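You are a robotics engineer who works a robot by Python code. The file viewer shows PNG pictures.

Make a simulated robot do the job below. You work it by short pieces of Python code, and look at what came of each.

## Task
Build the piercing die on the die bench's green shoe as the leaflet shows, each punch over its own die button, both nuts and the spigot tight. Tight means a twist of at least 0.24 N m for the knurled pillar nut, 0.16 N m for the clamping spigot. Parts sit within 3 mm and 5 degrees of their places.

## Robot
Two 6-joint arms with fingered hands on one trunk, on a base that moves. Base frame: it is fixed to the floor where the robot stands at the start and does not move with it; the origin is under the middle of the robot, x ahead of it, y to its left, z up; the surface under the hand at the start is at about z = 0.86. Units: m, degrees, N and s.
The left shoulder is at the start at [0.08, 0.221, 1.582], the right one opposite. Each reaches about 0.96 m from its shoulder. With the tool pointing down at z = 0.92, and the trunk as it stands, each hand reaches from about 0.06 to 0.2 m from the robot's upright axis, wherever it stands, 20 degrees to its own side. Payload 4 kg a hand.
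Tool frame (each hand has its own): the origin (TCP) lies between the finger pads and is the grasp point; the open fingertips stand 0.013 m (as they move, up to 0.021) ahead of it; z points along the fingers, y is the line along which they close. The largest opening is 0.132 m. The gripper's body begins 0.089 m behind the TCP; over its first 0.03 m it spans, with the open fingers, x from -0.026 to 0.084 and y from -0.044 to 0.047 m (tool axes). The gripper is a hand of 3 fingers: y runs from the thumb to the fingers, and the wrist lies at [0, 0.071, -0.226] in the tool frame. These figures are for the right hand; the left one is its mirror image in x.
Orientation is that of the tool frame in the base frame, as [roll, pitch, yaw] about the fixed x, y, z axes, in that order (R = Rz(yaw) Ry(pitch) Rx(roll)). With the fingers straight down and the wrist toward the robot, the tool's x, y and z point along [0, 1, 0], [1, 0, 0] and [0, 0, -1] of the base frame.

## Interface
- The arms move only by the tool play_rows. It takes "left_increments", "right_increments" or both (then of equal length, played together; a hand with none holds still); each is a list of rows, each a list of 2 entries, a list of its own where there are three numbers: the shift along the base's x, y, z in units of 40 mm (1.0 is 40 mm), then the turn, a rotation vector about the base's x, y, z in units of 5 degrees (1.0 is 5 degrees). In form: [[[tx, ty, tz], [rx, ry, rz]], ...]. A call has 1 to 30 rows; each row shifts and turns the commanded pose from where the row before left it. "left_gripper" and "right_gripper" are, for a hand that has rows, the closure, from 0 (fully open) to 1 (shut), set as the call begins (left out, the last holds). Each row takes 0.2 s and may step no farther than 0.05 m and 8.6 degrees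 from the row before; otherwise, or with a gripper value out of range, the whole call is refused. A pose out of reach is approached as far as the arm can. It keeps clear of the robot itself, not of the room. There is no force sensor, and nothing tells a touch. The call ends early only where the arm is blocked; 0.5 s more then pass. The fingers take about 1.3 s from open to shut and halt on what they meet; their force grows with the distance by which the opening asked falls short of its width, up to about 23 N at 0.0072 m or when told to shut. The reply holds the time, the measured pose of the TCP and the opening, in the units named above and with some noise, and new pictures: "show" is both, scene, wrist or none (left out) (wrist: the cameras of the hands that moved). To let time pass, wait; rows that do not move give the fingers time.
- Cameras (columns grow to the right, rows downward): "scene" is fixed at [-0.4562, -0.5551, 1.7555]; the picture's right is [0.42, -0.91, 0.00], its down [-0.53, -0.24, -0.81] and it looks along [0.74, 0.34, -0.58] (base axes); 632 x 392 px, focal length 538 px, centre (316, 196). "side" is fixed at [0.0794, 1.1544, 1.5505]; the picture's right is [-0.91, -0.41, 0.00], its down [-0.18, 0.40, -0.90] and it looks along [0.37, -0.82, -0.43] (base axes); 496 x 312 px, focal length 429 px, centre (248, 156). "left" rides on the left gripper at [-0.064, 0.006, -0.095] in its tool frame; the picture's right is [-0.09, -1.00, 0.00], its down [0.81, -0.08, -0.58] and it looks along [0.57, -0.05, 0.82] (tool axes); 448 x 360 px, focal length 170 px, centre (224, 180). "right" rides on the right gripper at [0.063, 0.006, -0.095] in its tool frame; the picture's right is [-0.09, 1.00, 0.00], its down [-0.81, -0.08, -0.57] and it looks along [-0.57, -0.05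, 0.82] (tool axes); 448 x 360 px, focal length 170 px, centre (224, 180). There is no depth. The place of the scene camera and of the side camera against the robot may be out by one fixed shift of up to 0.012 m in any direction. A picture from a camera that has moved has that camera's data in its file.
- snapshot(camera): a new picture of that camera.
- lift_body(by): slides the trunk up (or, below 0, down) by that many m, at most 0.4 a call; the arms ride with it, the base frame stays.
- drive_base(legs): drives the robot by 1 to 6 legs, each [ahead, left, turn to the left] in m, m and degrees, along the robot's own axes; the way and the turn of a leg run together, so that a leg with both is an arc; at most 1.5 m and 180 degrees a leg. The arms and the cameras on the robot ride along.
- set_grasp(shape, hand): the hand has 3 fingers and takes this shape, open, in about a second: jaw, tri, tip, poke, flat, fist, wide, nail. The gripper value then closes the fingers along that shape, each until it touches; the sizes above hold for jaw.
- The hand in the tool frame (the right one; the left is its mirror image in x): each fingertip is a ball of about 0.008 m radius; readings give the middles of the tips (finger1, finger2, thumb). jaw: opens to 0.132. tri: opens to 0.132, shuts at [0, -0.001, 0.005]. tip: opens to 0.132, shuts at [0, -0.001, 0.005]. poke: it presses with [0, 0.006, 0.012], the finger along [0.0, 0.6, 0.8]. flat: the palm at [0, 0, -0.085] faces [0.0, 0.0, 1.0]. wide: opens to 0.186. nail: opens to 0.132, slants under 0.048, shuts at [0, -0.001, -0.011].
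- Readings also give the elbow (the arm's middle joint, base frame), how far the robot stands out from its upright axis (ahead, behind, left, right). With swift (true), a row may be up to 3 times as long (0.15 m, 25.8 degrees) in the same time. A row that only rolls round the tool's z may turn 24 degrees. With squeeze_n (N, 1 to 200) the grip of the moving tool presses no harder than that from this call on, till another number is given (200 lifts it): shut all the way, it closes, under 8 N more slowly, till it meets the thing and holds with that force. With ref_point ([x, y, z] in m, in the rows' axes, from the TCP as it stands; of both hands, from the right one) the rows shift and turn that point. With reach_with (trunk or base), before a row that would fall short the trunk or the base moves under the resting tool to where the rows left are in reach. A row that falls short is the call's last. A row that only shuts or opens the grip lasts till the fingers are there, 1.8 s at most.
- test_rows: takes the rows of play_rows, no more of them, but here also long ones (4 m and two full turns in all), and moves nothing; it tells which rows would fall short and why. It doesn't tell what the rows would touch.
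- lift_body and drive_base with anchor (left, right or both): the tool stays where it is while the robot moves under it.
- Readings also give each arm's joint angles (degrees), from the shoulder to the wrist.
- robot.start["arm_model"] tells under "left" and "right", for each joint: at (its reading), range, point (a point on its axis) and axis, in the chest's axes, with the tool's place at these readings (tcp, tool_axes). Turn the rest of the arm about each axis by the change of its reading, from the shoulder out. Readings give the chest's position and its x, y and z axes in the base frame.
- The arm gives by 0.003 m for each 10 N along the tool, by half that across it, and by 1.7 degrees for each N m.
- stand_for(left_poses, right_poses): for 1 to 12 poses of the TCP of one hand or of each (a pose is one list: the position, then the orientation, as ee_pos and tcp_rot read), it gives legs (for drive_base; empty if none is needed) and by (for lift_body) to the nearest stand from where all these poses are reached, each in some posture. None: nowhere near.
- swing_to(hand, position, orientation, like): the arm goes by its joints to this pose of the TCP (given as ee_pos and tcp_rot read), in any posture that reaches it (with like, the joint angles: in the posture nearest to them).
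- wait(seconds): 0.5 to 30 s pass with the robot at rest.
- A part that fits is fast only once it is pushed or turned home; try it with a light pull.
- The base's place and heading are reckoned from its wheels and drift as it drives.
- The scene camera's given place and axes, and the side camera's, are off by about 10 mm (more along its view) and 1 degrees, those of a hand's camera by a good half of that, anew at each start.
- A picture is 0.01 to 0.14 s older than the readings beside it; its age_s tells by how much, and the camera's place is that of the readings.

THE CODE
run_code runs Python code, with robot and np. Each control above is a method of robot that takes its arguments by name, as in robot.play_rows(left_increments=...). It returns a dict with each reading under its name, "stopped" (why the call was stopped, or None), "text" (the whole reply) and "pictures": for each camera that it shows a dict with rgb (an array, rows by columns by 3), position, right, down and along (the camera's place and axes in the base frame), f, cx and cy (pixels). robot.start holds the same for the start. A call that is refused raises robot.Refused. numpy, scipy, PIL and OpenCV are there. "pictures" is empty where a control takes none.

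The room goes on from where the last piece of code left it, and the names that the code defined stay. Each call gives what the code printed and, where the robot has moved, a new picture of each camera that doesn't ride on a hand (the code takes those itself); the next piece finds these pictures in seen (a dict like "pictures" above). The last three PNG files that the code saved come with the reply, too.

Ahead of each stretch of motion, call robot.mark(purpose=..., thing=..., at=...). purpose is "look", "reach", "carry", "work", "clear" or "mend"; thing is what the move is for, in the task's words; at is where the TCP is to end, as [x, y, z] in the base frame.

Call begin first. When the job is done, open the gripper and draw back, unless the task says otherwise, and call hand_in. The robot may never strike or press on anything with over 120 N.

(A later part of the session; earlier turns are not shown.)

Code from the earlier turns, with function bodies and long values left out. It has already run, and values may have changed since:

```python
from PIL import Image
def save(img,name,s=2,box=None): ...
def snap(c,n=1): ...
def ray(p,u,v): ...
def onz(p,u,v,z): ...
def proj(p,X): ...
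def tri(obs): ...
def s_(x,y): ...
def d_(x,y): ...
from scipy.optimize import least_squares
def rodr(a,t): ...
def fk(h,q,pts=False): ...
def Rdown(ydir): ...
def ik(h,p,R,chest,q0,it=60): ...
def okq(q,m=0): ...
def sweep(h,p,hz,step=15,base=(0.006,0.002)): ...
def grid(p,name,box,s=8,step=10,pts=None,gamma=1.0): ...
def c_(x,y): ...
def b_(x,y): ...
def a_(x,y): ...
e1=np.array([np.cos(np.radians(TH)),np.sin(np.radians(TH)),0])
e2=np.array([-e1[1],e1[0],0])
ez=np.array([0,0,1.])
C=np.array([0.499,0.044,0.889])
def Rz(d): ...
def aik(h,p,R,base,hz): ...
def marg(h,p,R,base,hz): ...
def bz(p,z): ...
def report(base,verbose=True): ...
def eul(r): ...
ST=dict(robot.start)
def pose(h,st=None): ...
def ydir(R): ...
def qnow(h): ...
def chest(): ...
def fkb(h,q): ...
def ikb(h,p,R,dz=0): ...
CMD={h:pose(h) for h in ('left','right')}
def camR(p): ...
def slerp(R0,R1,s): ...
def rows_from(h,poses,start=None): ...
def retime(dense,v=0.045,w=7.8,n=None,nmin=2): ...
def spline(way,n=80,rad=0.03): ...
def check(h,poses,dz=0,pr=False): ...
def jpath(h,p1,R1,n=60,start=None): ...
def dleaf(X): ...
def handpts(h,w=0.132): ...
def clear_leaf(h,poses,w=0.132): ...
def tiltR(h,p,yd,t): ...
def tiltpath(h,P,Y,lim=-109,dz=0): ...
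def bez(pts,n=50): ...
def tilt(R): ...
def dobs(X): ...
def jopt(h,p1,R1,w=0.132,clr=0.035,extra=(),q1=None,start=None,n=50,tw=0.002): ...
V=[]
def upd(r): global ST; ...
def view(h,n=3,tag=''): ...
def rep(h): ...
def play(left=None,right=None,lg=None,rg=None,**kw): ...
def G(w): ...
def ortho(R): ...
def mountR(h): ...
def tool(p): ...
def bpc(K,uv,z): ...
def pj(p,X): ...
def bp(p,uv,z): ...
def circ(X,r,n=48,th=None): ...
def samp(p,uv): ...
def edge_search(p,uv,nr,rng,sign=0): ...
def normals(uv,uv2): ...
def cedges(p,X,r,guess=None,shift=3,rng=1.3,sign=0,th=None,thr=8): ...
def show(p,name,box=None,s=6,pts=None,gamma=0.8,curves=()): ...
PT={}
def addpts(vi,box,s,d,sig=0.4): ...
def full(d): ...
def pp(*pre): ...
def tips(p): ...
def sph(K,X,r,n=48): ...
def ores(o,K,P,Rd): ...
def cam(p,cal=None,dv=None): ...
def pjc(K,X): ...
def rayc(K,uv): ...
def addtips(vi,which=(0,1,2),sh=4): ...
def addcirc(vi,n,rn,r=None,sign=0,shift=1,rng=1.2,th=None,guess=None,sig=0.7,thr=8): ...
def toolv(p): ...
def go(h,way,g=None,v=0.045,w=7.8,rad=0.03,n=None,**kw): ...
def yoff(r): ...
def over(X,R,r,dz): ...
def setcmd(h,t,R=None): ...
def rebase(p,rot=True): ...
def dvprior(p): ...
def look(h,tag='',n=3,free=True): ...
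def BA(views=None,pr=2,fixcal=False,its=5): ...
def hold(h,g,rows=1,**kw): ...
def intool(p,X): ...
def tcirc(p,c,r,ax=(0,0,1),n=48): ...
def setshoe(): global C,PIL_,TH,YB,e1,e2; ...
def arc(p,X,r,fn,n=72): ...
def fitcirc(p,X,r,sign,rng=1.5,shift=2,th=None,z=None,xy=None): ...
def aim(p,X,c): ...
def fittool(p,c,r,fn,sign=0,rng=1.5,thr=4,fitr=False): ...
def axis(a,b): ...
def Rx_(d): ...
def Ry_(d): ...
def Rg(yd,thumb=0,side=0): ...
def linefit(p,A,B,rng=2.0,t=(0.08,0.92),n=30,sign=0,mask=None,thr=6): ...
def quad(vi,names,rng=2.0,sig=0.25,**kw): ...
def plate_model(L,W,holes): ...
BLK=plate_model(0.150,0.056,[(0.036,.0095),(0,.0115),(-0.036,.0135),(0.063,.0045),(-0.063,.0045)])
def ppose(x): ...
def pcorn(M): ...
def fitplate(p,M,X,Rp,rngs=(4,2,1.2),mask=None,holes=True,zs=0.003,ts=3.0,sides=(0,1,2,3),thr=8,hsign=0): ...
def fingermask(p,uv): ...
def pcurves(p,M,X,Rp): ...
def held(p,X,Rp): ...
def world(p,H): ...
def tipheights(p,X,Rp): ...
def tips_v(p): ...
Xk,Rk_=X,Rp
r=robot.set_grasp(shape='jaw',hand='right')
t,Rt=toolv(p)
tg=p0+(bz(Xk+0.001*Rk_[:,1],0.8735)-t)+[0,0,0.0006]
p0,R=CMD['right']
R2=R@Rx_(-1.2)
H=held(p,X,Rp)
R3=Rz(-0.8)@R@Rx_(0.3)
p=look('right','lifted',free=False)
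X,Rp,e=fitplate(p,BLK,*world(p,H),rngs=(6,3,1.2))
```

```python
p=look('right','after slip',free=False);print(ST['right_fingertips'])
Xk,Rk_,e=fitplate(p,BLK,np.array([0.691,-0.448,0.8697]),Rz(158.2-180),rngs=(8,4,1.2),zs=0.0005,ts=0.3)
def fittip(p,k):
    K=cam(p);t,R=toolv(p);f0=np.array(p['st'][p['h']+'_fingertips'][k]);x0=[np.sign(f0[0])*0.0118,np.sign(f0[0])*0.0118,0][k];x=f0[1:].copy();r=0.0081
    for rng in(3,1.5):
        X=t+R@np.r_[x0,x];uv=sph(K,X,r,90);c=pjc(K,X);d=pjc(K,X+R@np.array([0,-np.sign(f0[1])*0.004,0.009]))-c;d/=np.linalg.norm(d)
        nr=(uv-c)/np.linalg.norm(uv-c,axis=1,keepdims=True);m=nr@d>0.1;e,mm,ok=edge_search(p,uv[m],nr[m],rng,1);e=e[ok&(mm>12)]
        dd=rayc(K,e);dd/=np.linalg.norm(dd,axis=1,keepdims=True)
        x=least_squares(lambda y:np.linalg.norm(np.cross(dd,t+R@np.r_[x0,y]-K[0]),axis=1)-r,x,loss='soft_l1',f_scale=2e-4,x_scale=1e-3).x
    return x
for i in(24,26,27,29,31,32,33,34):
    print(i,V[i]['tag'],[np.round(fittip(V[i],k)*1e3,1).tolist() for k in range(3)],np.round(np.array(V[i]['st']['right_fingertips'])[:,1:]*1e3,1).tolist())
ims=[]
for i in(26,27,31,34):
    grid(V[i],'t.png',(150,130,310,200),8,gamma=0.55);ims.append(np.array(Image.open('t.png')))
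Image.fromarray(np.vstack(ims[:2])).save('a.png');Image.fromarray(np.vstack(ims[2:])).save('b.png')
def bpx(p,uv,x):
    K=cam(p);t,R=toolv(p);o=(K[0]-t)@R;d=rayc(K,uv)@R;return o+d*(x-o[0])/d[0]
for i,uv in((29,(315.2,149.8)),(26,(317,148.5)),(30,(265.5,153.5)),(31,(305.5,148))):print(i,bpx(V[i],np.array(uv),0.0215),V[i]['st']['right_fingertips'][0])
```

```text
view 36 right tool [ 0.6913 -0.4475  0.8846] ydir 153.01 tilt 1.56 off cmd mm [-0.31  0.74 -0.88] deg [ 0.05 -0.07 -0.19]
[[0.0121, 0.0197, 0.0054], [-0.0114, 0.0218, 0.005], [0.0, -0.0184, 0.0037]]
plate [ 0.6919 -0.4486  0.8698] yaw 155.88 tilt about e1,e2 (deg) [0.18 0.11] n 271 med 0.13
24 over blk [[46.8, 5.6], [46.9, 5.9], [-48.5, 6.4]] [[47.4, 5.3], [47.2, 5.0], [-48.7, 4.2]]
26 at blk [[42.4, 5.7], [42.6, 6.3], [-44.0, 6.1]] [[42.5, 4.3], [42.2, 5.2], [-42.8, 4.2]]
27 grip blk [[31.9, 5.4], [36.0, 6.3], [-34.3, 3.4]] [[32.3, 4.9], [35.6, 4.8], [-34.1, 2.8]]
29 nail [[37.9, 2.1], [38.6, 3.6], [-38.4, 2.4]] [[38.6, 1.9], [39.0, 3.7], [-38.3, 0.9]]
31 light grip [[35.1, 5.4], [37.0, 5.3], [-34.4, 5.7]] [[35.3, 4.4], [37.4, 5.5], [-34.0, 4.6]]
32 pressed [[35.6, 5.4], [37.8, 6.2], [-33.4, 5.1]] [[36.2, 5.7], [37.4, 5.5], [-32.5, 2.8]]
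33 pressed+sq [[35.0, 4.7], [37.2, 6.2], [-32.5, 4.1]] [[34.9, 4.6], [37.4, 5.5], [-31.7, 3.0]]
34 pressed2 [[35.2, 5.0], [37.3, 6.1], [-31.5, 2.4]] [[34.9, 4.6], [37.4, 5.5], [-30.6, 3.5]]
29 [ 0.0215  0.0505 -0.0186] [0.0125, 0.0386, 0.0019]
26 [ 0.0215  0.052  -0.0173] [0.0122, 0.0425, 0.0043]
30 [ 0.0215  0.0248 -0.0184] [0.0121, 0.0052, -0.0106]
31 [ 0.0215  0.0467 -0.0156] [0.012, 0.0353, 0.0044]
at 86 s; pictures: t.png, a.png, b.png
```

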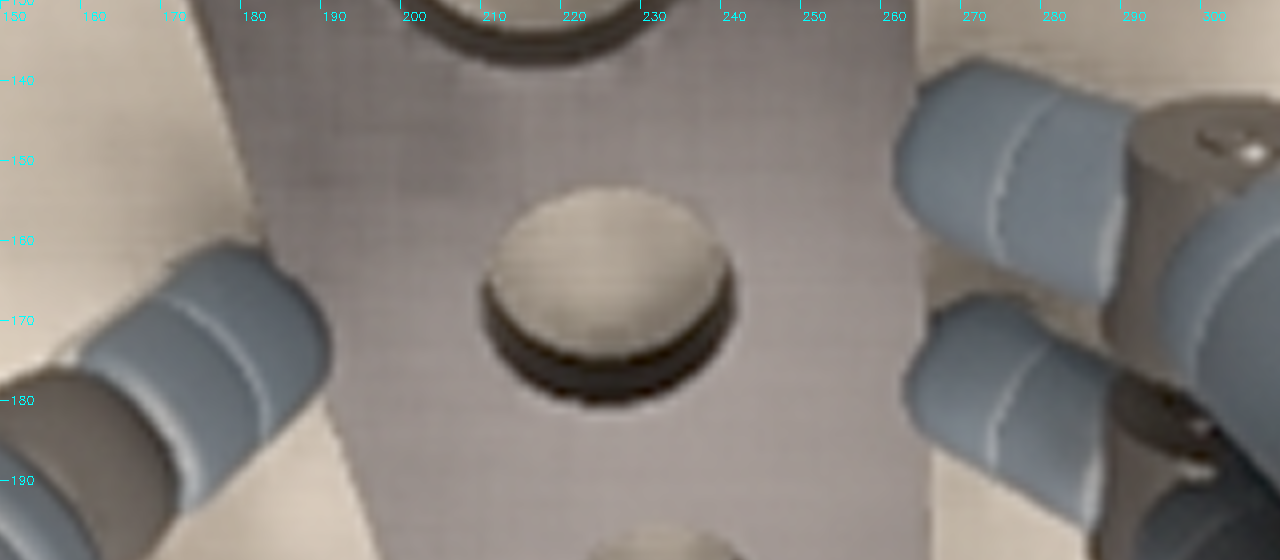

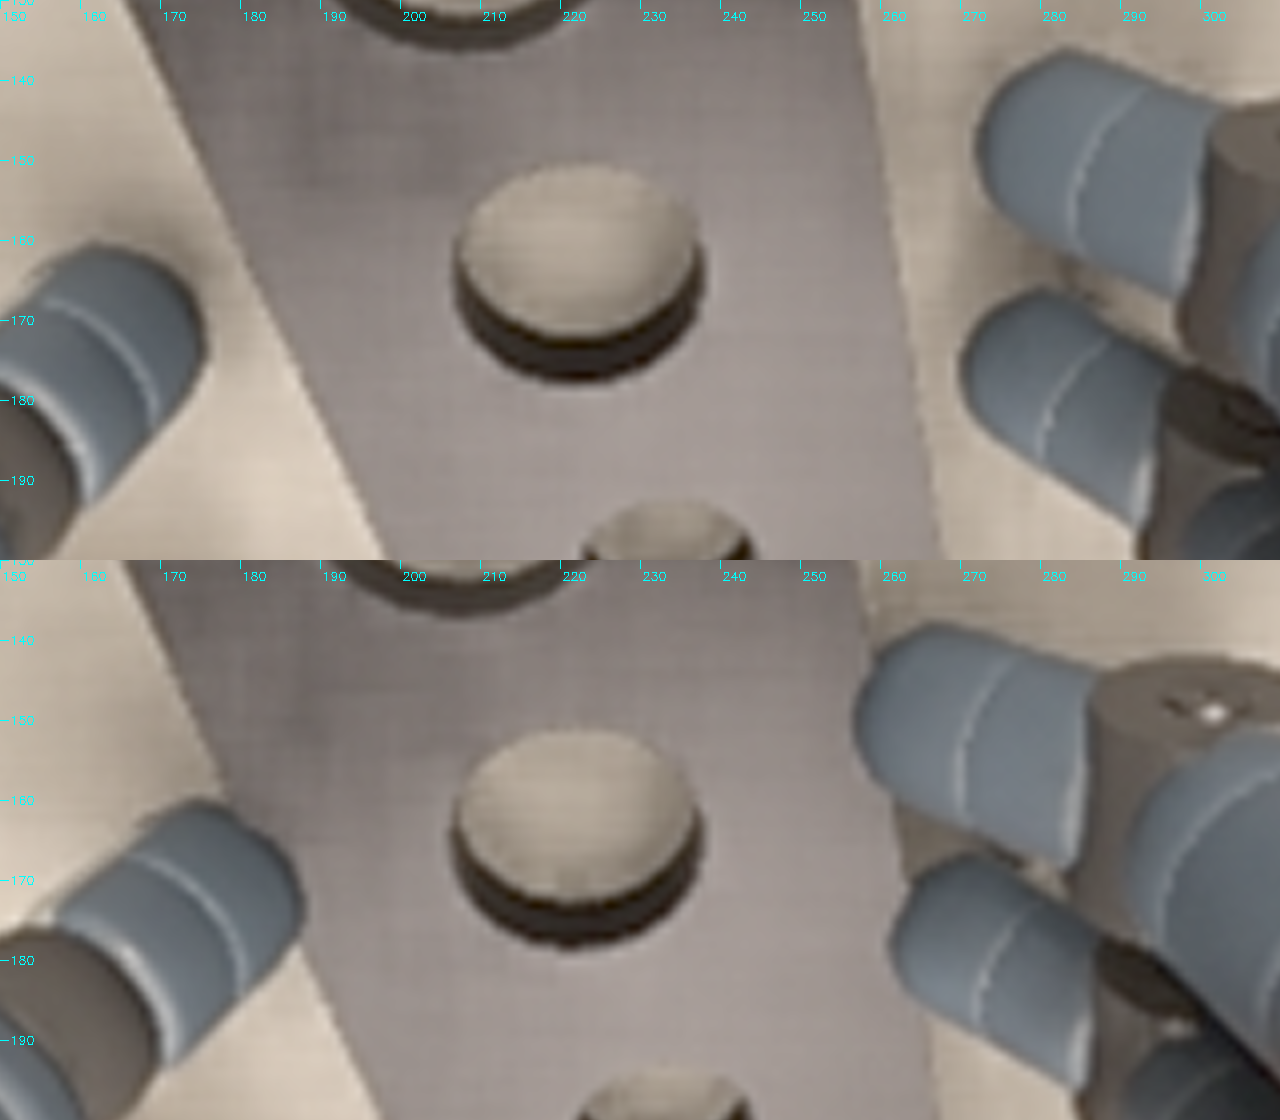

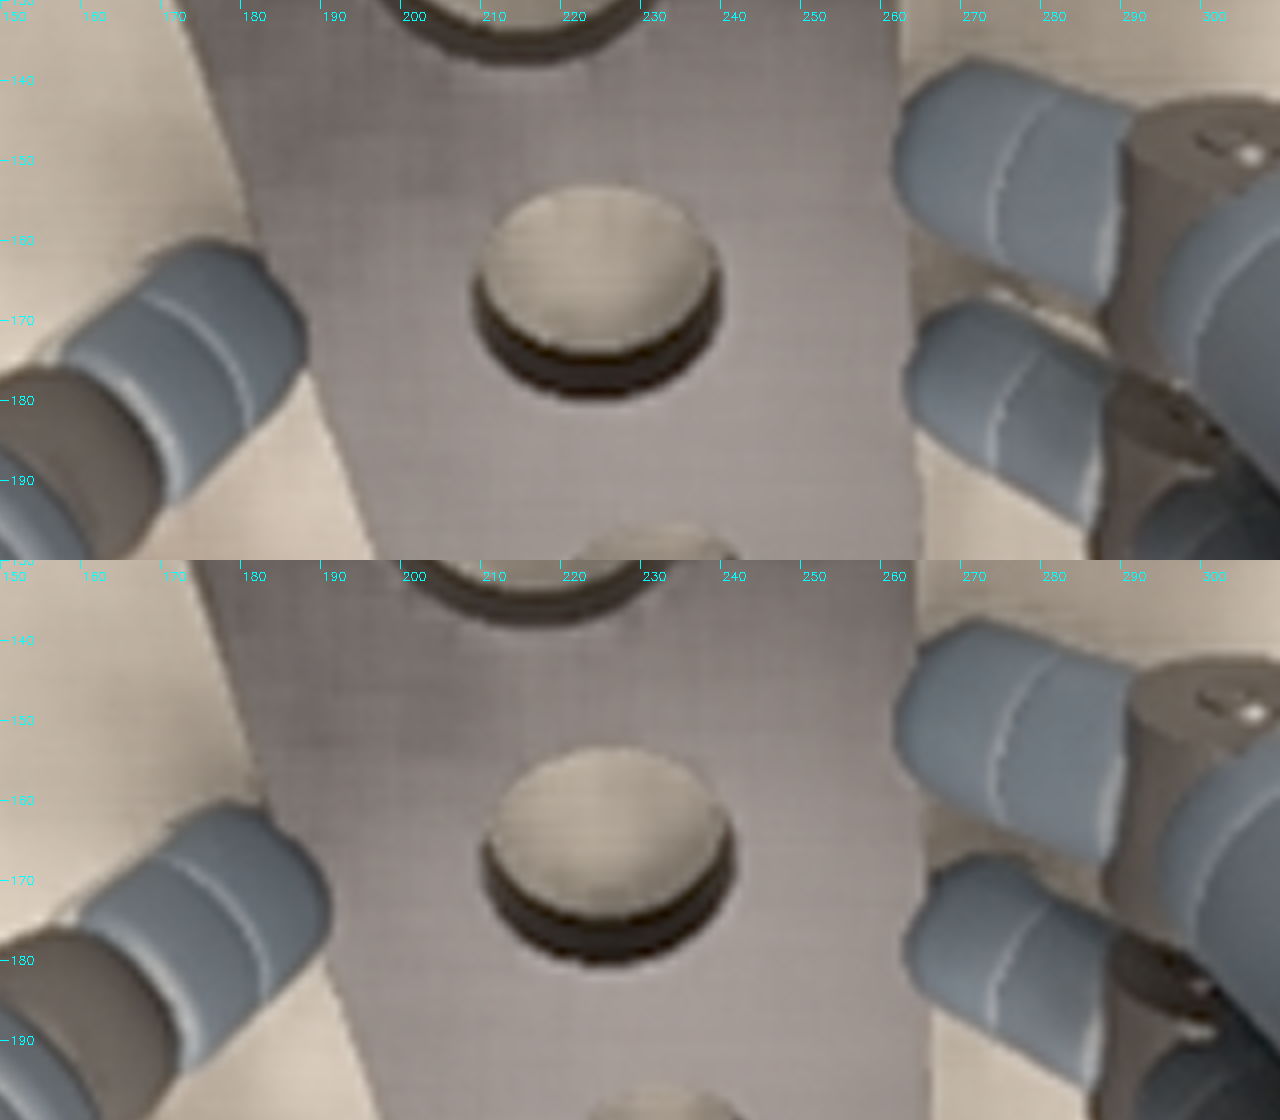

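```python
robot.mark(purpose='mend',thing='retainer plate',at=bz(Xk,0.874))
t,Rt=toolv(p);R=Rg(153.6,1.7)
tg=CMD['right'][0]+(bz(Xk+0.0015*Rk_[:,1],0.8715)-t)-[0,0,0.0008]
play(right=[(CMD['right'][0]+[0,0,0.002],R)]*3,rg=G(0.065))
go('right',[(tg+[0,0,0.012],R),(tg,R)],v=0.008,rad=0.004);print(ST['right_fingertips'])
hold('right',1.0,squeeze_n=200);upd(robot.wait(seconds=1.0))
def diag(tag,H=None):
    global p,X,Rp
    p=look('right',tag,free=False,n=2)
    best=None
    for X0,R0 in [(X,Rp)]+([world(p,H)] if H else []):
        a=fitplate(p,BLK,X0,R0,rngs=(5,3,1.2))
        if best is None or len(a[2])>len(best[2]):best=a
    X,Rp,e=best;Hn=held(p,X,Rp);print('  in tool',np.round(Hn[0]*1e3,2),'tips',[np.round(fittip(p,k)*1e3,1).tolist() for k in range(3)],ST['right_fingertips'],ST['right_grip_width']);return Hn
X,Rp=Xk,Rk_
H=diag('grip3')
for dz in(0.003,0.002):
    play(right=[(CMD['right'][0]+[0,0,dz],R)]);H=diag('step',H)
show(p,'a.png',(130,110,330,240),7,curves=pcurves(p,BLK,X,Rp)[:1],gamma=0.6)
```

```text
right t=87.0 pos [ 0.6918 -0.4482  0.8864] err mm [ 0.2  0.1 -1.1] deg [ 0.04 -0.13 -0.1 ] w 0.0643 q [  19.9   35.9   47.3   -5.6  -45.  -170.8] chest z 1.4763
right t=88.3 pos [ 0.6941 -0.4485  0.8745] err mm [ 1.3 -0.5  2.9] deg [-0.18 -0.58 -0.2 ] w 0.0638 q [  19.9   37.    42.9   -6.2  -41.2 -170.1] chest z 1.4772
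[[0.0112, 0.0398, 0.0056], [-0.0123, 0.0399, 0.0048], [0.0003, -0.0401, 0.0043]]
right t=90.1 pos [ 0.6952 -0.4499  0.8741] err mm [ 2.4 -1.9  2.5] deg [-0.13 -0.72  0.1 ] w 0.0518 q [  19.9   37.    42.8   -6.1  -41.  -170.2] chest z 1.4776
view 37 right tool [ 0.6954 -0.4497  0.8743] ydir 153.63 tilt 1.04 off cmd mm [ 2.67 -1.7   2.74] deg [-0.12 -0.7   0.02]
plate [ 0.6931 -0.4501  0.8705] yaw 155.79 tilt about e1,e2 (deg) [0.17 0.07] n 310 med 0.13
  in tool [1.43 1.82 3.81] tips [[35.3, 4.7], [36.5, 6.1], [-31.5, 3.0]] [[0.012, 0.0347, 0.0052], [-0.0115, 0.0363, 0.0054], [-0.0001, -0.0309, 0.0031]] 0.052
right t=91.9 pos [ 0.6927 -0.4488  0.8744] err mm [-0.1 -0.8 -0.2] deg [-0.09 -0.4  -0.  ] w 0.0518 q [  19.9   36.7   43.6   -6.   -41.7 -170.3] chest z 1.4776
view 38 right tool [ 0.6932 -0.448   0.8745] ydir 153.57 tilt 1.30 off cmd mm [ 0.46  0.01 -0.13] deg [-0.11 -0.4  -0.04]
plate [ 0.6908 -0.4484  0.8705] yaw 155.64 tilt about e1,e2 (deg) [0.12 0.11] n 308 med 0.14
plate [ 0.6908 -0.4484  0.8705] yaw 155.64 tilt about e1,e2 (deg) [0.1  0.06] n 308 med 0.15
  in tool [1.46 1.86 3.99] tips [[35.3, 4.8], [36.5, 6.1], [-31.6, 3.4]] [[0.012, 0.0347, 0.0052], [-0.0115, 0.0363, 0.0054], [-0.0001, -0.0309, 0.0031]] 0.0518
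right t=92.5 pos [ 0.6914 -0.4483  0.8745] err mm [-1.4 -0.3 -2.1] deg [-0.04 -0.31  0.1 ] w 0.0518 q [  19.9   36.5   44.1   -5.9  -42.1 -170.4] chest z 1.4767
view 39 right tool [ 0.6923 -0.4479  0.8745] ydir 153.55 tilt 1.43 off cmd mm [-0.51  0.07 -2.08] deg [-0.05 -0.29 -0.05]
plate [ 0.6898 -0.4483  0.8704] yaw 155.62 tilt about e1,e2 (deg) [0.15 0.07] n 305 med 0.12
plate [ 0.6898 -0.4483  0.8704] yaw 155.62 tilt about e1,e2 (deg) [0.14 0.1 ] n 306 med 0.13
  in tool [1.43 1.92 4.18] tips [[35.3, 4.9], [36.5, 6.1], [-31.6, 3.8]] [[0.012, 0.0347, 0.0052], [-0.0115, 0.0363, 0.0054], [-0.0001, -0.0309, 0.0031]] 0.0518
at 93 s; pictures: scene, side, a.png
```

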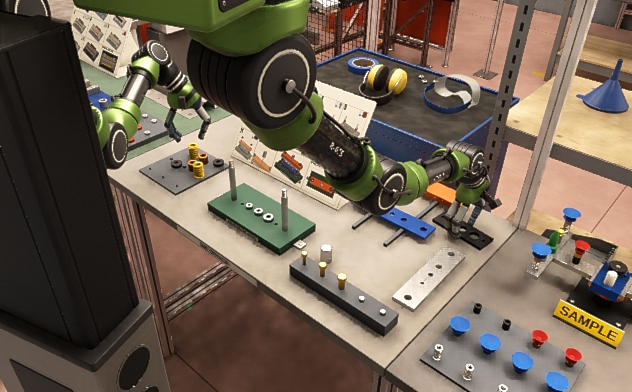

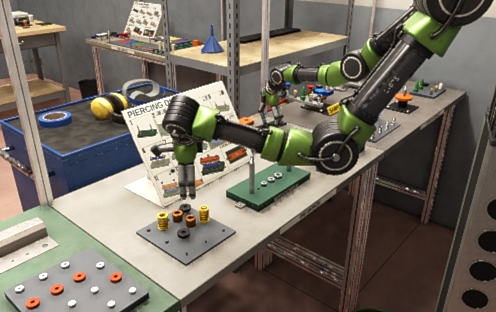

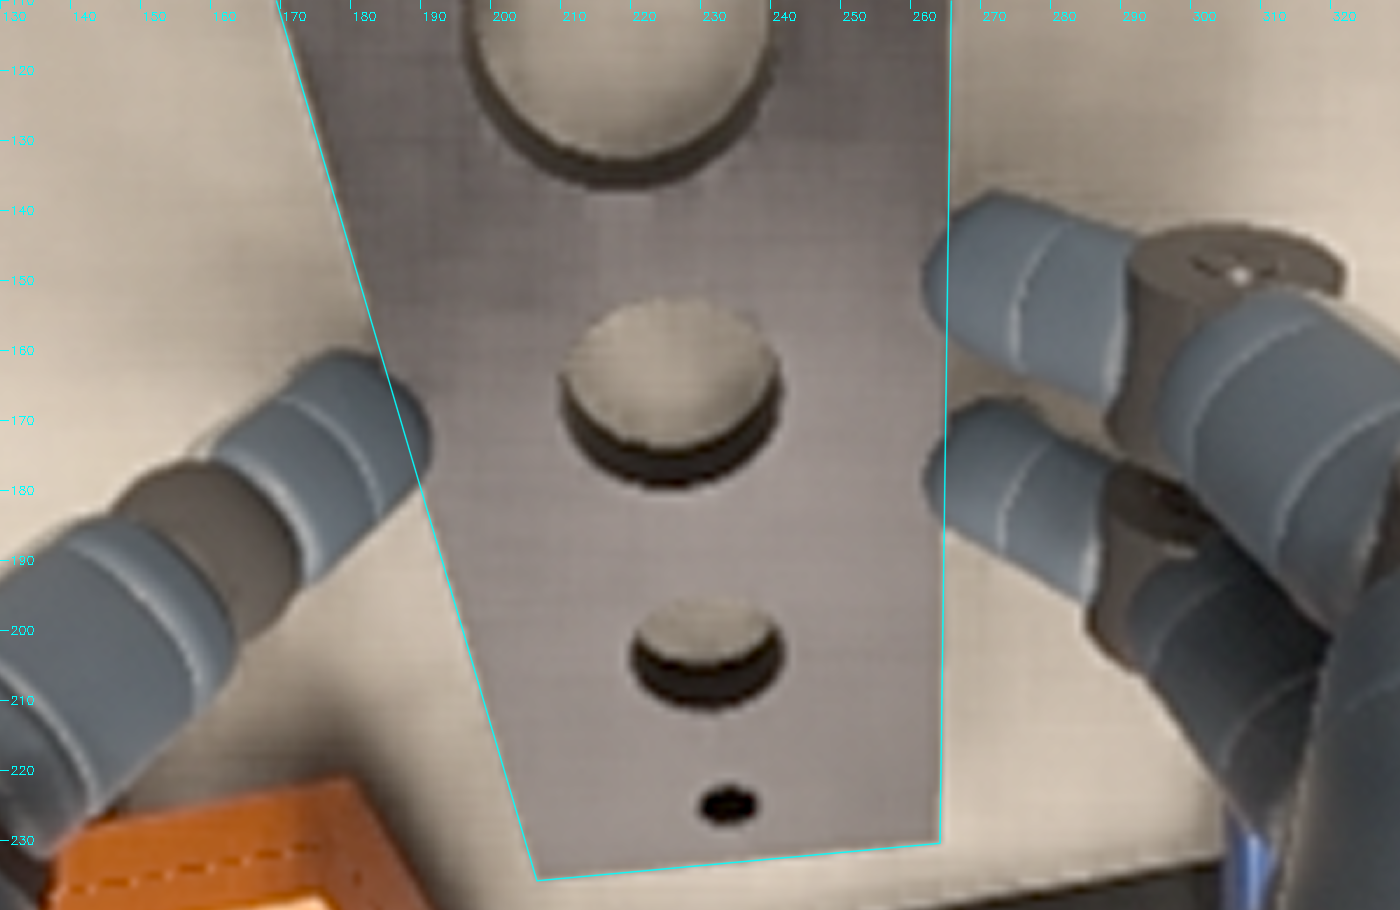

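```python
for dz in(0.002,0.002):
    play(right=[(CMD['right'][0]+[0,0,dz],R)]);H=diag('step',H)
show(p,'a.png',(130,110,330,240),7,curves=pcurves(p,BLK,X,Rp)[:1],gamma=0.6)
```

```text
right t=93.3 pos [ 0.6946 -0.4483  0.88  ] err mm [ 1.8 -0.3  1.4] deg [-0.18 -0.58 -0.  ] w 0.0459 q [  19.9   36.3   45.1   -5.9  -42.8 -170.5] chest z 1.4775
view 40 right tool [ 0.6945 -0.4482  0.8803] ydir 153.52 tilt 1.10 off cmd mm [ 1.71 -0.17  1.73] deg [-0.16 -0.6  -0.08]
plate [ 0.6946 -0.45    0.873 ] yaw 154.77 tilt about e1,e2 (deg) [1.01 6.26] n 300 med 0.13
plate [ 0.6946 -0.45    0.873 ] yaw 154.78 tilt about e1,e2 (deg) [1.02 6.33] n 303 med 0.13
  in tool [ 1.58 -1.09  7.24] tips [[32.4, 4.9], [33.3, 5.9], [-25.5, 3.1]] [[0.0121, 0.0314, 0.0046], [-0.0118, 0.0332, 0.0044], [-0.0004, -0.0257, 0.0022]] 0.0459
right t=93.9 pos [ 0.6942 -0.448   0.8804] err mm [ 1.4  0.  -0.2] deg [-0.09 -0.4  -0.  ] w 0.045 q [  19.8   36.2   45.5   -5.9  -43.2 -170.5] chest z 1.4773
view 41 right tool [ 0.694  -0.4478  0.8807] ydir 153.53 tilt 1.25 off cmd mm [1.21 0.21 0.07] deg [-0.15 -0.42 -0.07]
plate [ 0.6946 -0.4499  0.8731] yaw 154.83 tilt about e1,e2 (deg) [1.06 6.44] n 304 med 0.09
plate [ 0.6946 -0.4499  0.8731] yaw 154.82 tilt about e1,e2 (deg) [1.06 6.45] n 304 med 0.09
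  in tool [ 1.6  -1.64  7.53] tips [[31.8, 5.0], [32.6, 6.0], [-26.0, 3.1]] [[0.0121, 0.0314, 0.0046], [-0.0126, 0.032, 0.005], [-0.0004, -0.0257, 0.0022]] 0.045
at 94 s; pictures: scene, side, a.png
```

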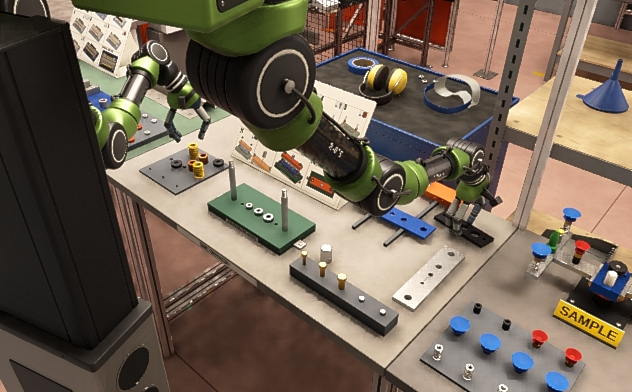

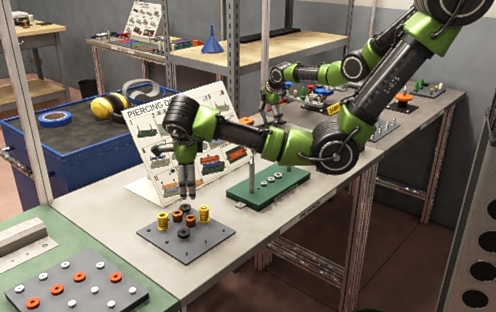

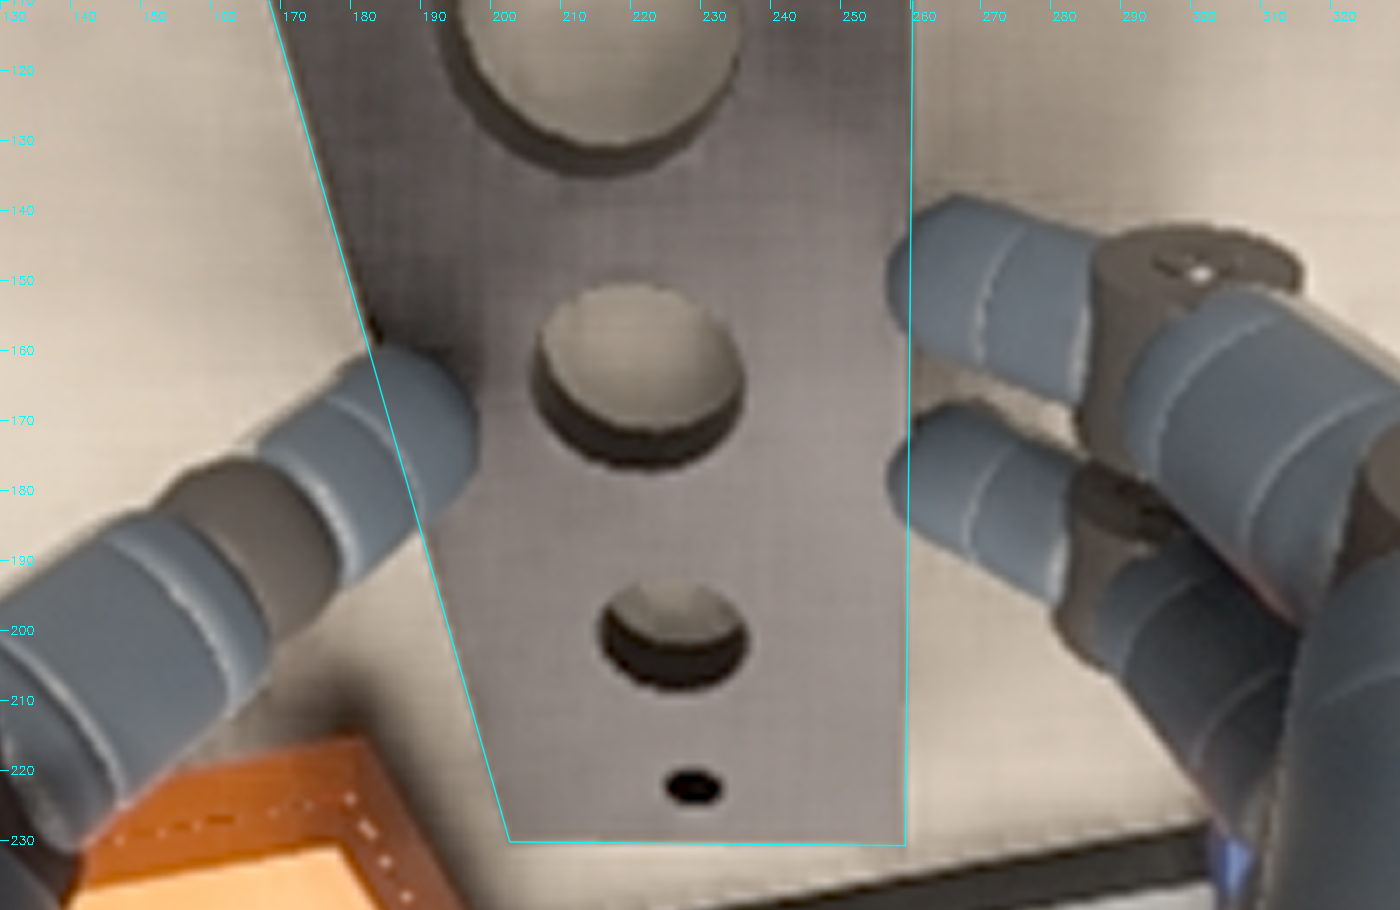

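```python
hold('right',G(0.068))
H=diag('down')
X,Rp,e=fitplate(p,BLK,bz(X,0.8703),Rz(155-180),rngs=(6,3,1.2),zs=0.001,ts=0.3)
t,Rt=toolv(p);R=Rg(153.4,2.6)
tg=CMD['right'][0]+(bz(X+0.0015*Rp[:,1],0.8705)-t)-0.002*Rp[:,0]
go('right',[(tg+[0,0,0.005],R),(tg,R)],G(0.063),v=0.004,rad=0.002)
hold('right',1.0,squeeze_n=9)
H=diag('grip4');print(tipheights(p,X,Rp))
for dz in(0.004,0.002,0.002):
    play(right=[(CMD['right'][0]+[0,0,dz],R)]);H=diag('step',H);print(tipheights(p,X,Rp)[:,2])
show(p,'a.png',(130,110,330,240),7,curves=pcurves(p,BLK,X,Rp)[:1],gamma=0.6)
```

```text
right t=95.5 pos [ 0.6912 -0.448   0.8806] err mm [-1.6  0.   0. ] deg [ 0.04 -0.13 -0.1 ] w 0.0674 q [  19.9   36.3   45.3   -5.8  -43.4 -170.5] chest z 1.477
view 42 right tool [ 0.6919 -0.448   0.8809] ydir 153.48 tilt 1.59 off cmd mm [-0.91 -0.01  0.31] deg [ 0.04 -0.15 -0.12]
plate [ 0.6921 -0.4496  0.8708] yaw 154.62 tilt about e1,e2 (deg) [ 0.1  -0.12] n 341 med 0.16
  in tool [ 1.33 -1.2  10.06] tips [[41.3, 5.5], [41.9, 6.3], [-43.7, 6.2]] [[0.0111, 0.0403, 0.0048], [-0.0118, 0.0423, 0.0057], [-0.0007, -0.0426, 0.0038]] 0.0674
plate [ 0.6921 -0.4496  0.8708] yaw 154.62 tilt about e1,e2 (deg) [ 0.09 -0.07] n 341 med 0.16
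right t=97.0 pos [ 0.6922 -0.4483  0.8752] err mm [ 0.3 -0.9  5. ] deg [-0.45 -0.89  0.1 ] w 0.0614 q [  19.8   37.4   42.4   -6.2  -41.6 -170.1] chest z 1.4775
right t=98.7 pos [ 0.6946 -0.449   0.8744] err mm [ 2.7 -1.6  4.2] deg [-0.49 -0.98  0.3 ] w 0.0531 q [  19.8   37.5   42.1   -6.2  -41.4 -170.1] chest z 1.4774
view 43 right tool [ 0.6945 -0.4485  0.8744] ydir 153.61 tilt 1.49 off cmd mm [ 2.59 -1.14  4.2 ] deg [-0.45 -1.02  0.21]
plate [ 0.6934 -0.4503  0.87  ] yaw 154.68 tilt about e1,e2 (deg) [ 0.17 -0.04] n 310 med 0.16
  in tool [2.11 0.04 4.37] tips [[34.4, 5.1], [35.1, 6.1], [-34.8, 5.4]] [[0.0121, 0.0341, 0.0049], [-0.0117, 0.0349, 0.0051], [-0.0001, -0.0338, 0.0027]] 0.0531
[[-34.2  -9.4   0.4]
 [-34.6  14.5   0.2]
 [ 33.9   1.6   0.8]]
right t=99.3 pos [ 0.6945 -0.449   0.8749] err mm [ 2.6 -1.6  0.7] deg [-0.45 -0.67  0.3 ] w 0.0527 q [  19.8   37.4   42.7   -6.   -42.  -170.3] chest z 1.4771
view 44 right tool [ 0.6946 -0.4489  0.8752] ydir 153.61 tilt 1.77 off cmd mm [ 2.73 -1.56  1.04] deg [-0.4  -0.73  0.21]
plate [ 0.6936 -0.4508  0.8703] yaw 154.66 tilt about e1,e2 (deg) [0.09 0.02] n 309 med 0.16
plate [ 0.6936 -0.4508  0.8703] yaw 154.66 tilt about e1,e2 (deg) [ 0.08 -0.03] n 308 med 0.15
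  in tool [ 2.06 -0.12  4.91] tips [[34.0, 5.2], [34.9, 6.1], [-34.7, 5.6]] [[0.0124, 0.0338, 0.0055], [-0.0117, 0.0349, 0.0051], [0.0006, -0.0338, 0.0041]] 0.0527
[ 0.5  0.8 -0.2]
right t=99.9 pos [ 0.6934 -0.4485  0.8772] err mm [ 1.5 -1.1  1. ] deg [-0.22 -0.45  0.  ] w 0.0519 q [  19.9   37.2   43.1   -5.9  -42.7 -170.4] chest z 1.4772
view 45 right tool [ 0.6932 -0.4486  0.8765] ydir 153.42 tilt 2.17 off cmd mm [ 1.29 -1.2   0.34] deg [-0.18 -0.4   0.02]
plate [ 0.6922 -0.4504  0.8711] yaw 154.45 tilt about e1,e2 (deg) [ 0.14 -0.15] n 311 med 0.16
plate [ 0.6922 -0.4504  0.8711] yaw 154.45 tilt about e1,e2 (deg) [ 0.13 -0.18] n 309 med 0.15
  in tool [ 2.03 -0.21  5.45] tips [[33.8, 5.3], [34.7, 6.2], [-34.6, 5.6]] [[0.0124, 0.0338, 0.0055], [-0.0117, 0.0349, 0.0051], [0.0006, -0.0338, 0.0041]] 0.0519
[1.3 1.7 0. ]
right t=100.4 pos [ 0.6912 -0.4481  0.877 ] err mm [-0.7 -0.7 -1.2] deg [-0.04 -0.09  0.2 ] w 0.0512 q [  19.8   37.3   43.2   -5.9  -43.1 -170.4] chest z 1.4772
view 46 right tool [ 0.6916 -0.4484  0.8773] ydir 153.53 tilt 2.49 off cmd mm [-0.3  -1.   -0.87] deg [-0.07 -0.09  0.13]
plate [ 0.6904 -0.4501  0.8712] yaw 154.57 tilt about e1,e2 (deg) [0.13 0.16] n 314 med 0.16
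plate [ 0.6904 -0.4501  0.8712] yaw 154.57 tilt about e1,e2 (deg) [0.12 0.17] n 314 med 0.15
  in tool [2.07 0.04 6.14] tips [[33.8, 5.4], [34.6, 6.2], [-34.5, 6.0]] [[0.0124, 0.0338, 0.0055], [-0.0117, 0.0349, 0.0051], [0.0006, -0.0338, 0.0041]] 0.0512
[2.  2.4 0.7]
at 100 s; pictures: scene, side, a.png
```

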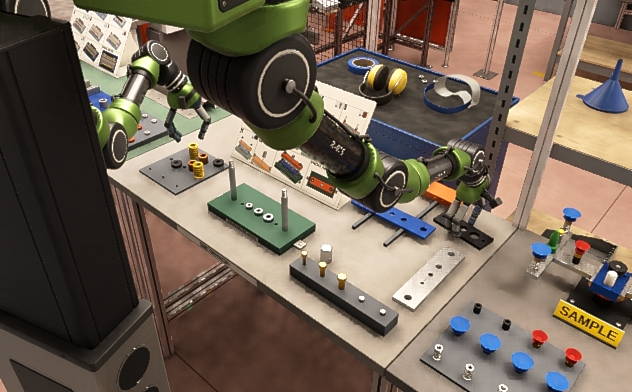

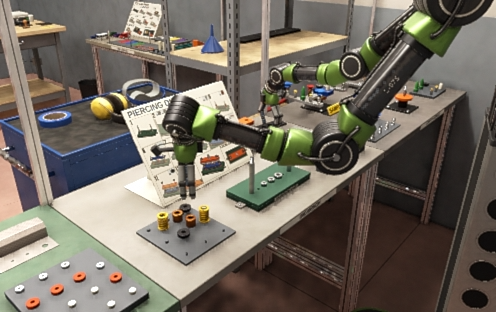

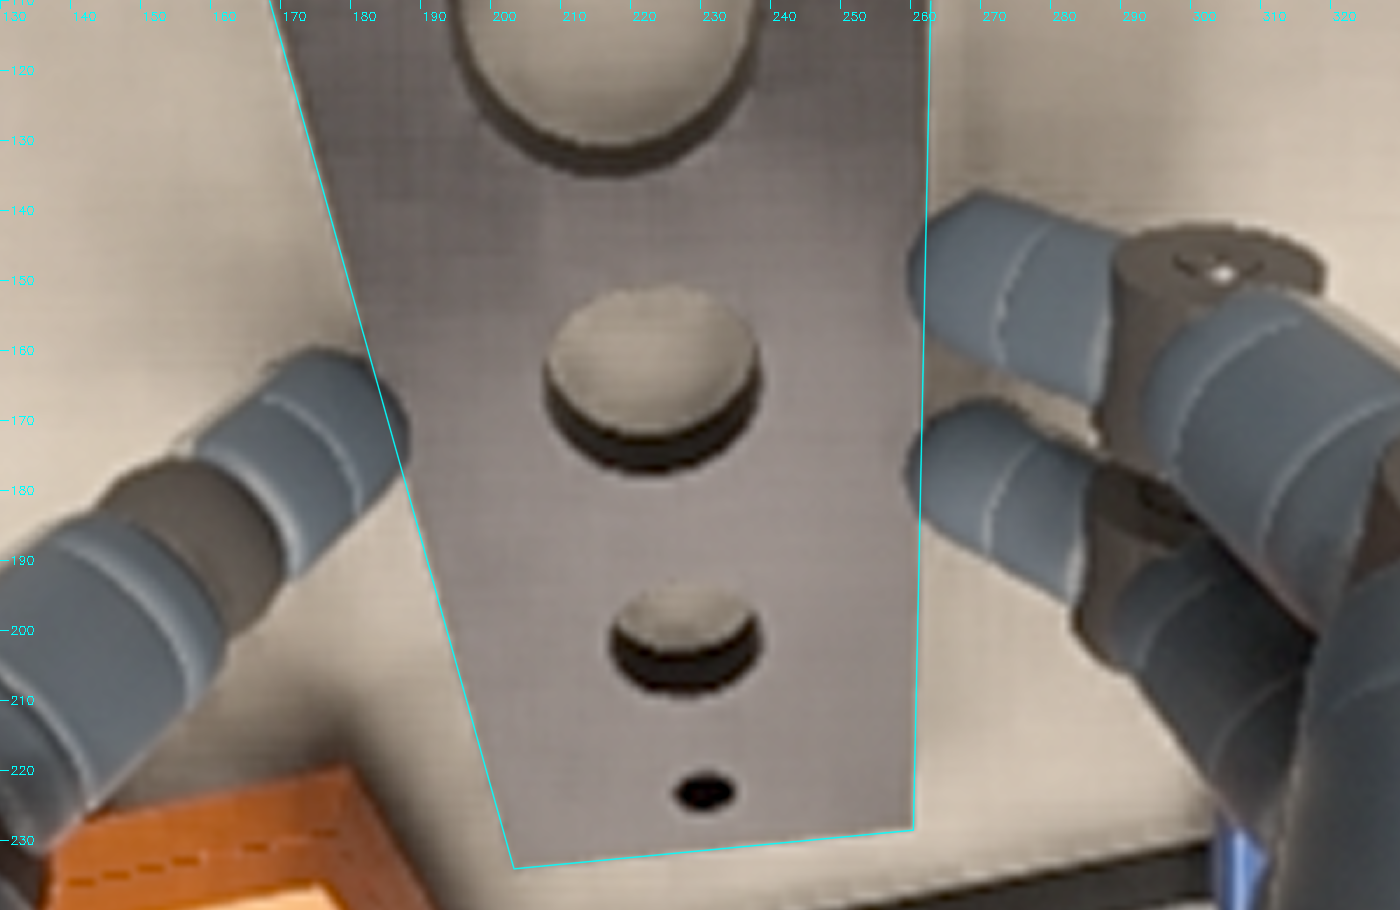

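```python
for k in range(2):
    upd(robot.wait(seconds=1.0));H=diag('wait',H);print(ST['time'],tipheights(p,X,Rp)[:,2])
```

```text
view 47 right tool [ 0.6928 -0.448   0.8813] ydir 153.48 tilt 2.21 off cmd mm [ 0.97 -0.64  3.09] deg [-0.2  -0.33  0.08]
plate [ 0.6902 -0.4494  0.8705] yaw 154.53 tilt about e1,e2 (deg) [ 0.11 -0.01] n 301 med 0.16
plate [ 0.6902 -0.4494  0.8705] yaw 154.53 tilt about e1,e2 (deg) [ 0.11 -0.01] n 301 med 0.16
  in tool [ 2.37  1.3  10.86] tips [[29.9, 5.1], [30.6, 5.7], [-28.5, 6.3]] [[0.0119, 0.0306, 0.0051], [-0.012, 0.031, 0.0038], [0.0001, -0.028, 0.0028]] 0.0448
101.4 [6.9 8.2 6.9]
view 48 right tool [ 0.6923 -0.4478  0.8815] ydir 153.48 tilt 2.19 off cmd mm [ 0.47 -0.44  3.29] deg [-0.2  -0.36  0.08]
plate [ 0.6902 -0.4494  0.8704] yaw 154.47 tilt about e1,e2 (deg) [ 0.13 -0.02] n 298 med 0.15
plate [ 0.6902 -0.4494  0.8704] yaw 154.47 tilt about e1,e2 (deg) [ 0.13 -0.03] n 298 med 0.14
  in tool [ 2.38  0.76 11.09] tips [[29.4, 4.9], [30.0, 6.0], [-25.7, 5.5]] [[0.0119, 0.0306, 0.0051], [-0.0118, 0.0297, 0.0048], [0.0005, -0.025, 0.0018]] 0.0433
102.4 [7.1 7.4 8.3]
at 102 s; pictures: scene, side
```

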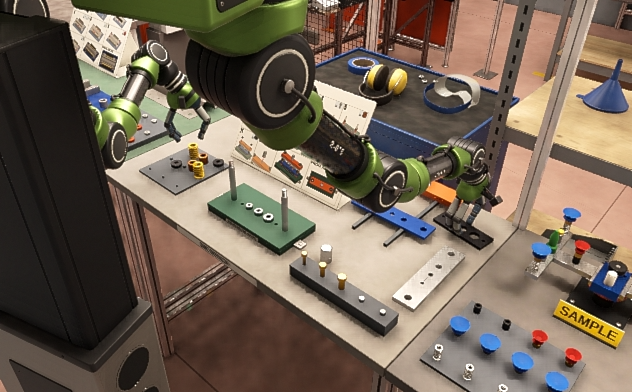

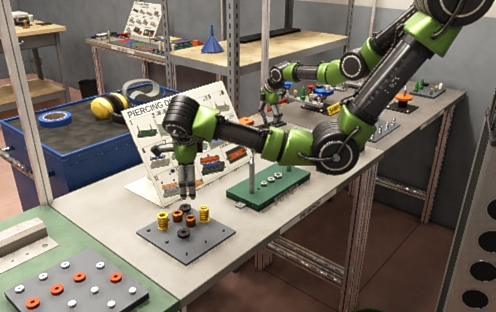

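```python
Xk,Rk_=X,Rp
p=V[24]
def bench(X): return np.array([X@e1,X@e2,X[2]])
def unb(a,b,z): return a*e1+b*e2+z*ez
for zt in(0.870,):
    cv=[pj(p,[unb(0.74,b,zt),unb(0.84,b,zt)]) for b in(-0.13,-0.12)]+[pj(p,[unb(0.74,-0.13,0.8615),unb(0.84,-0.13,0.8615)])]
show(p,'a.png',(180,170,310,270),10,curves=cv)
q=V[5];show(q,'b.png',(150,110,290,200),9,curves=[pj(q,[unb(0.62,b,0.87),unb(0.84,b,0.87)]) for b in(-0.13,-0.12)])
print(bench(Xk),bench(PT['orgNR']),bench(PT['bluFR']),PT['orgNLb'])
for dz in(-0.08,-0.1,-0.12,-0.14):print(dz,ikb('right',bz(Xk+0.026*Rk_[:,1],0.874),Rdown(64.5),dz),ikb('right',bz(Xk+0.06*Rk_[:,1],0.884),Rdown(68),dz))
```

```text
[ 0.7906 -0.231   0.8704] [ 0.8418 -0.1888  0.8894] [ 0.7358 -0.1842  0.8792] [ 0.8235 -0.2056  0.8716]
-0.08 None None
-0.1 None None
-0.12 [ 12.0893  57.0733  24.7711 -38.7866 -92.2955 -74.5336] [  9.204   58.4676  23.6871 -38.8939 -92.1576 -75.2053]
-0.14 [ 12.0907  54.9178  32.4565 -39.0574 -96.598  -78.0189] [  9.2051  56.2442  31.5275 -39.1629 -96.5215 -78.753 ]
at 102 s; pictures: a.png, b.png
```

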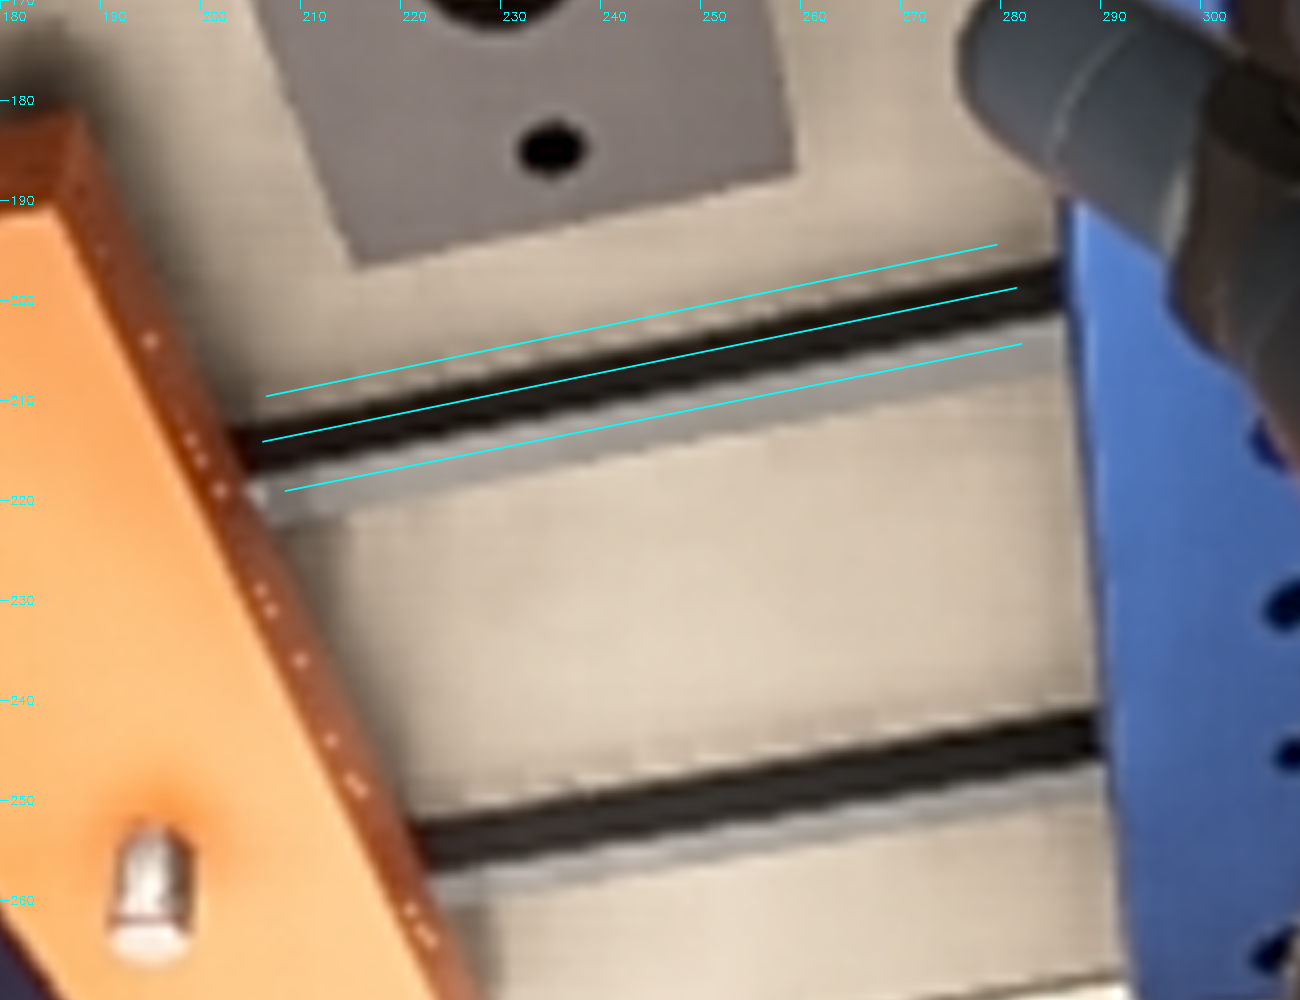

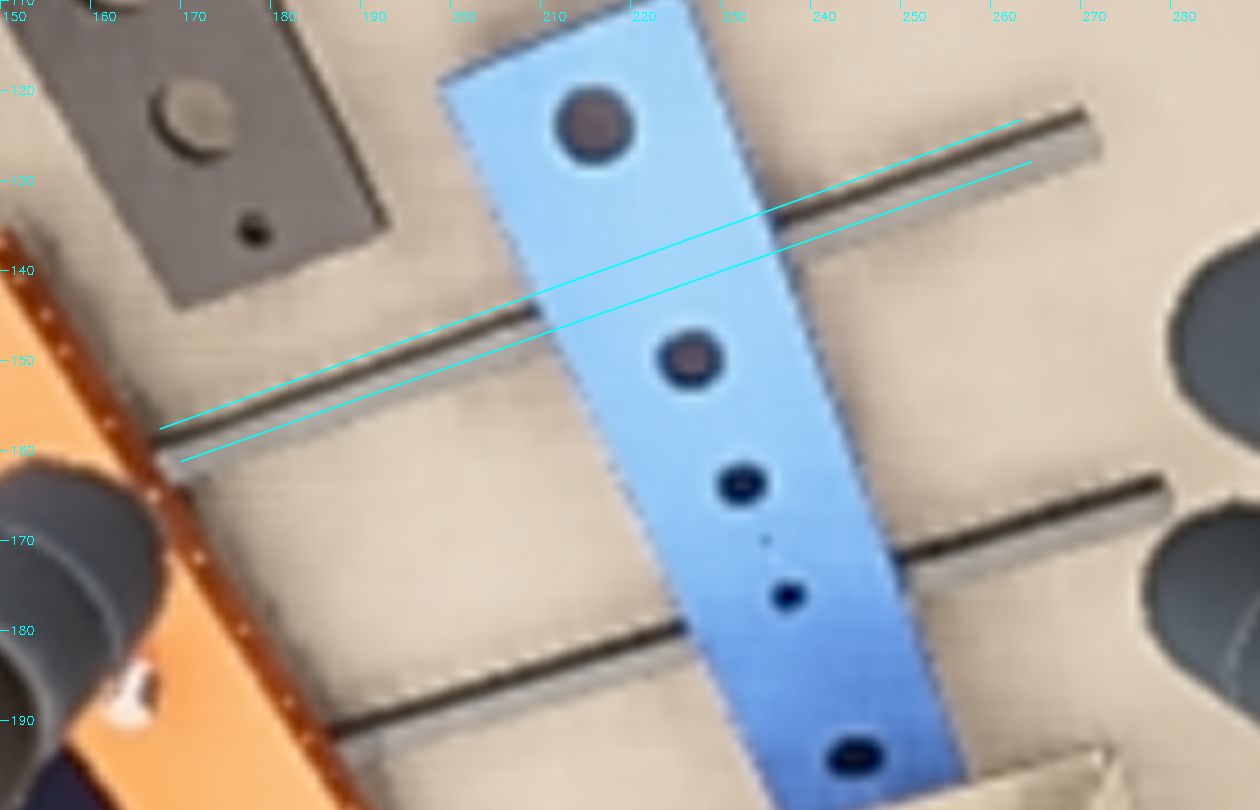

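```python
yk=np.degrees(np.arctan2(Rk_[1,1],Rk_[0,1]));Rl=Rdown(yk);tk=Xk+0.02625*Rk_[:,1];print(yk,tk)
robot.mark(purpose='mend',thing='retainer plate',at=bz(tk,0.874))
p0,R0=CMD['right']
ps=retime(spline([CMD['right'],(p0+[0,0,0.05],R0@Rx_(1)),(np.array(bz(tk,0.99)),Rdown(110)),(np.array(bz(tk,1.05)),Rl)],rad=0.03))
print(check('right',ps,pr=True),clear_leaf('right',ps,0.11));print(ikb('left',*CMD['left'],-0.135))
print(robot.test_rows(right_increments=rows_from('right',ps))['text'])
```

```text
64.47329656112197 [ 0.7015 -0.4257  0.8705]
[ 0.6919 -0.4474  0.8947] 153 tilt 2.3 [  19.   37.   46.   -6.  -46. -170.]
[ 0.6925 -0.446   0.925 ] 151 tilt 1.6 [  19.   36.   54.   -8.  -52. -167.]
[ 0.6942 -0.4421  0.9426] 143 tilt 1.2 [  18.   35.   57.  -15.  -56. -156.]
[ 0.6959 -0.4382  0.9543] 135 tilt 0.9 [  16.   36.   58.  -21.  -60. -147.]
[ 0.6977 -0.4344  0.9653] 127 tilt 0.7 [  15.   37.   58.  -26.  -64. -138.]
[ 0.6993 -0.4308  0.9763] 120 tilt 0.4 [  14.   38.   57.  -30.  -69. -130.]
[ 0.7005 -0.4281  0.9871] 112 tilt 0.2 [  13.   40.   57.  -33.  -74. -122.]
[ 0.7012 -0.4264  0.9976] 104 tilt 0.1 [  13.   42.   55.  -36.  -79. -115.]
[ 0.7015 -0.4258  1.008 ] 96 tilt 0.0 [  12.   44.   53.  -38.  -83. -109.]
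[ 0.7015 -0.4257  1.0182] 89 tilt 0.0 [  12.   46.   51.  -39.  -88. -102.]
[ 0.7015 -0.4257  1.0284] 81 tilt 0.0 [ 12.  48.  48. -40. -93. -96.]
[ 0.7015 -0.4257  1.0387] 73 tilt 0.0 [ 12.  51.  45. -40. -97. -90.]
[ 0.7015 -0.4257  1.0462] 67 tilt 0.0 [  12.   53.   42.  -40. -101.  -85.]
[ 0.7015 -0.4257  1.05  ] 64 tilt 0.0 [  12.   54.   41.  -40. -102.  -83.]
1.9433599810937494 0.17307809849515696
[  18.6036   31.4416   93.1867   41.9196 -109.3793  121.3318]
every row is in reach
right fingertips at the last pose, as now bent (base frame): [[0.703, -0.394, 1.045], [0.725, -0.404, 1.045], [0.69, -0.449, 1.048]]
at 102 s; pictures: scene, side
```

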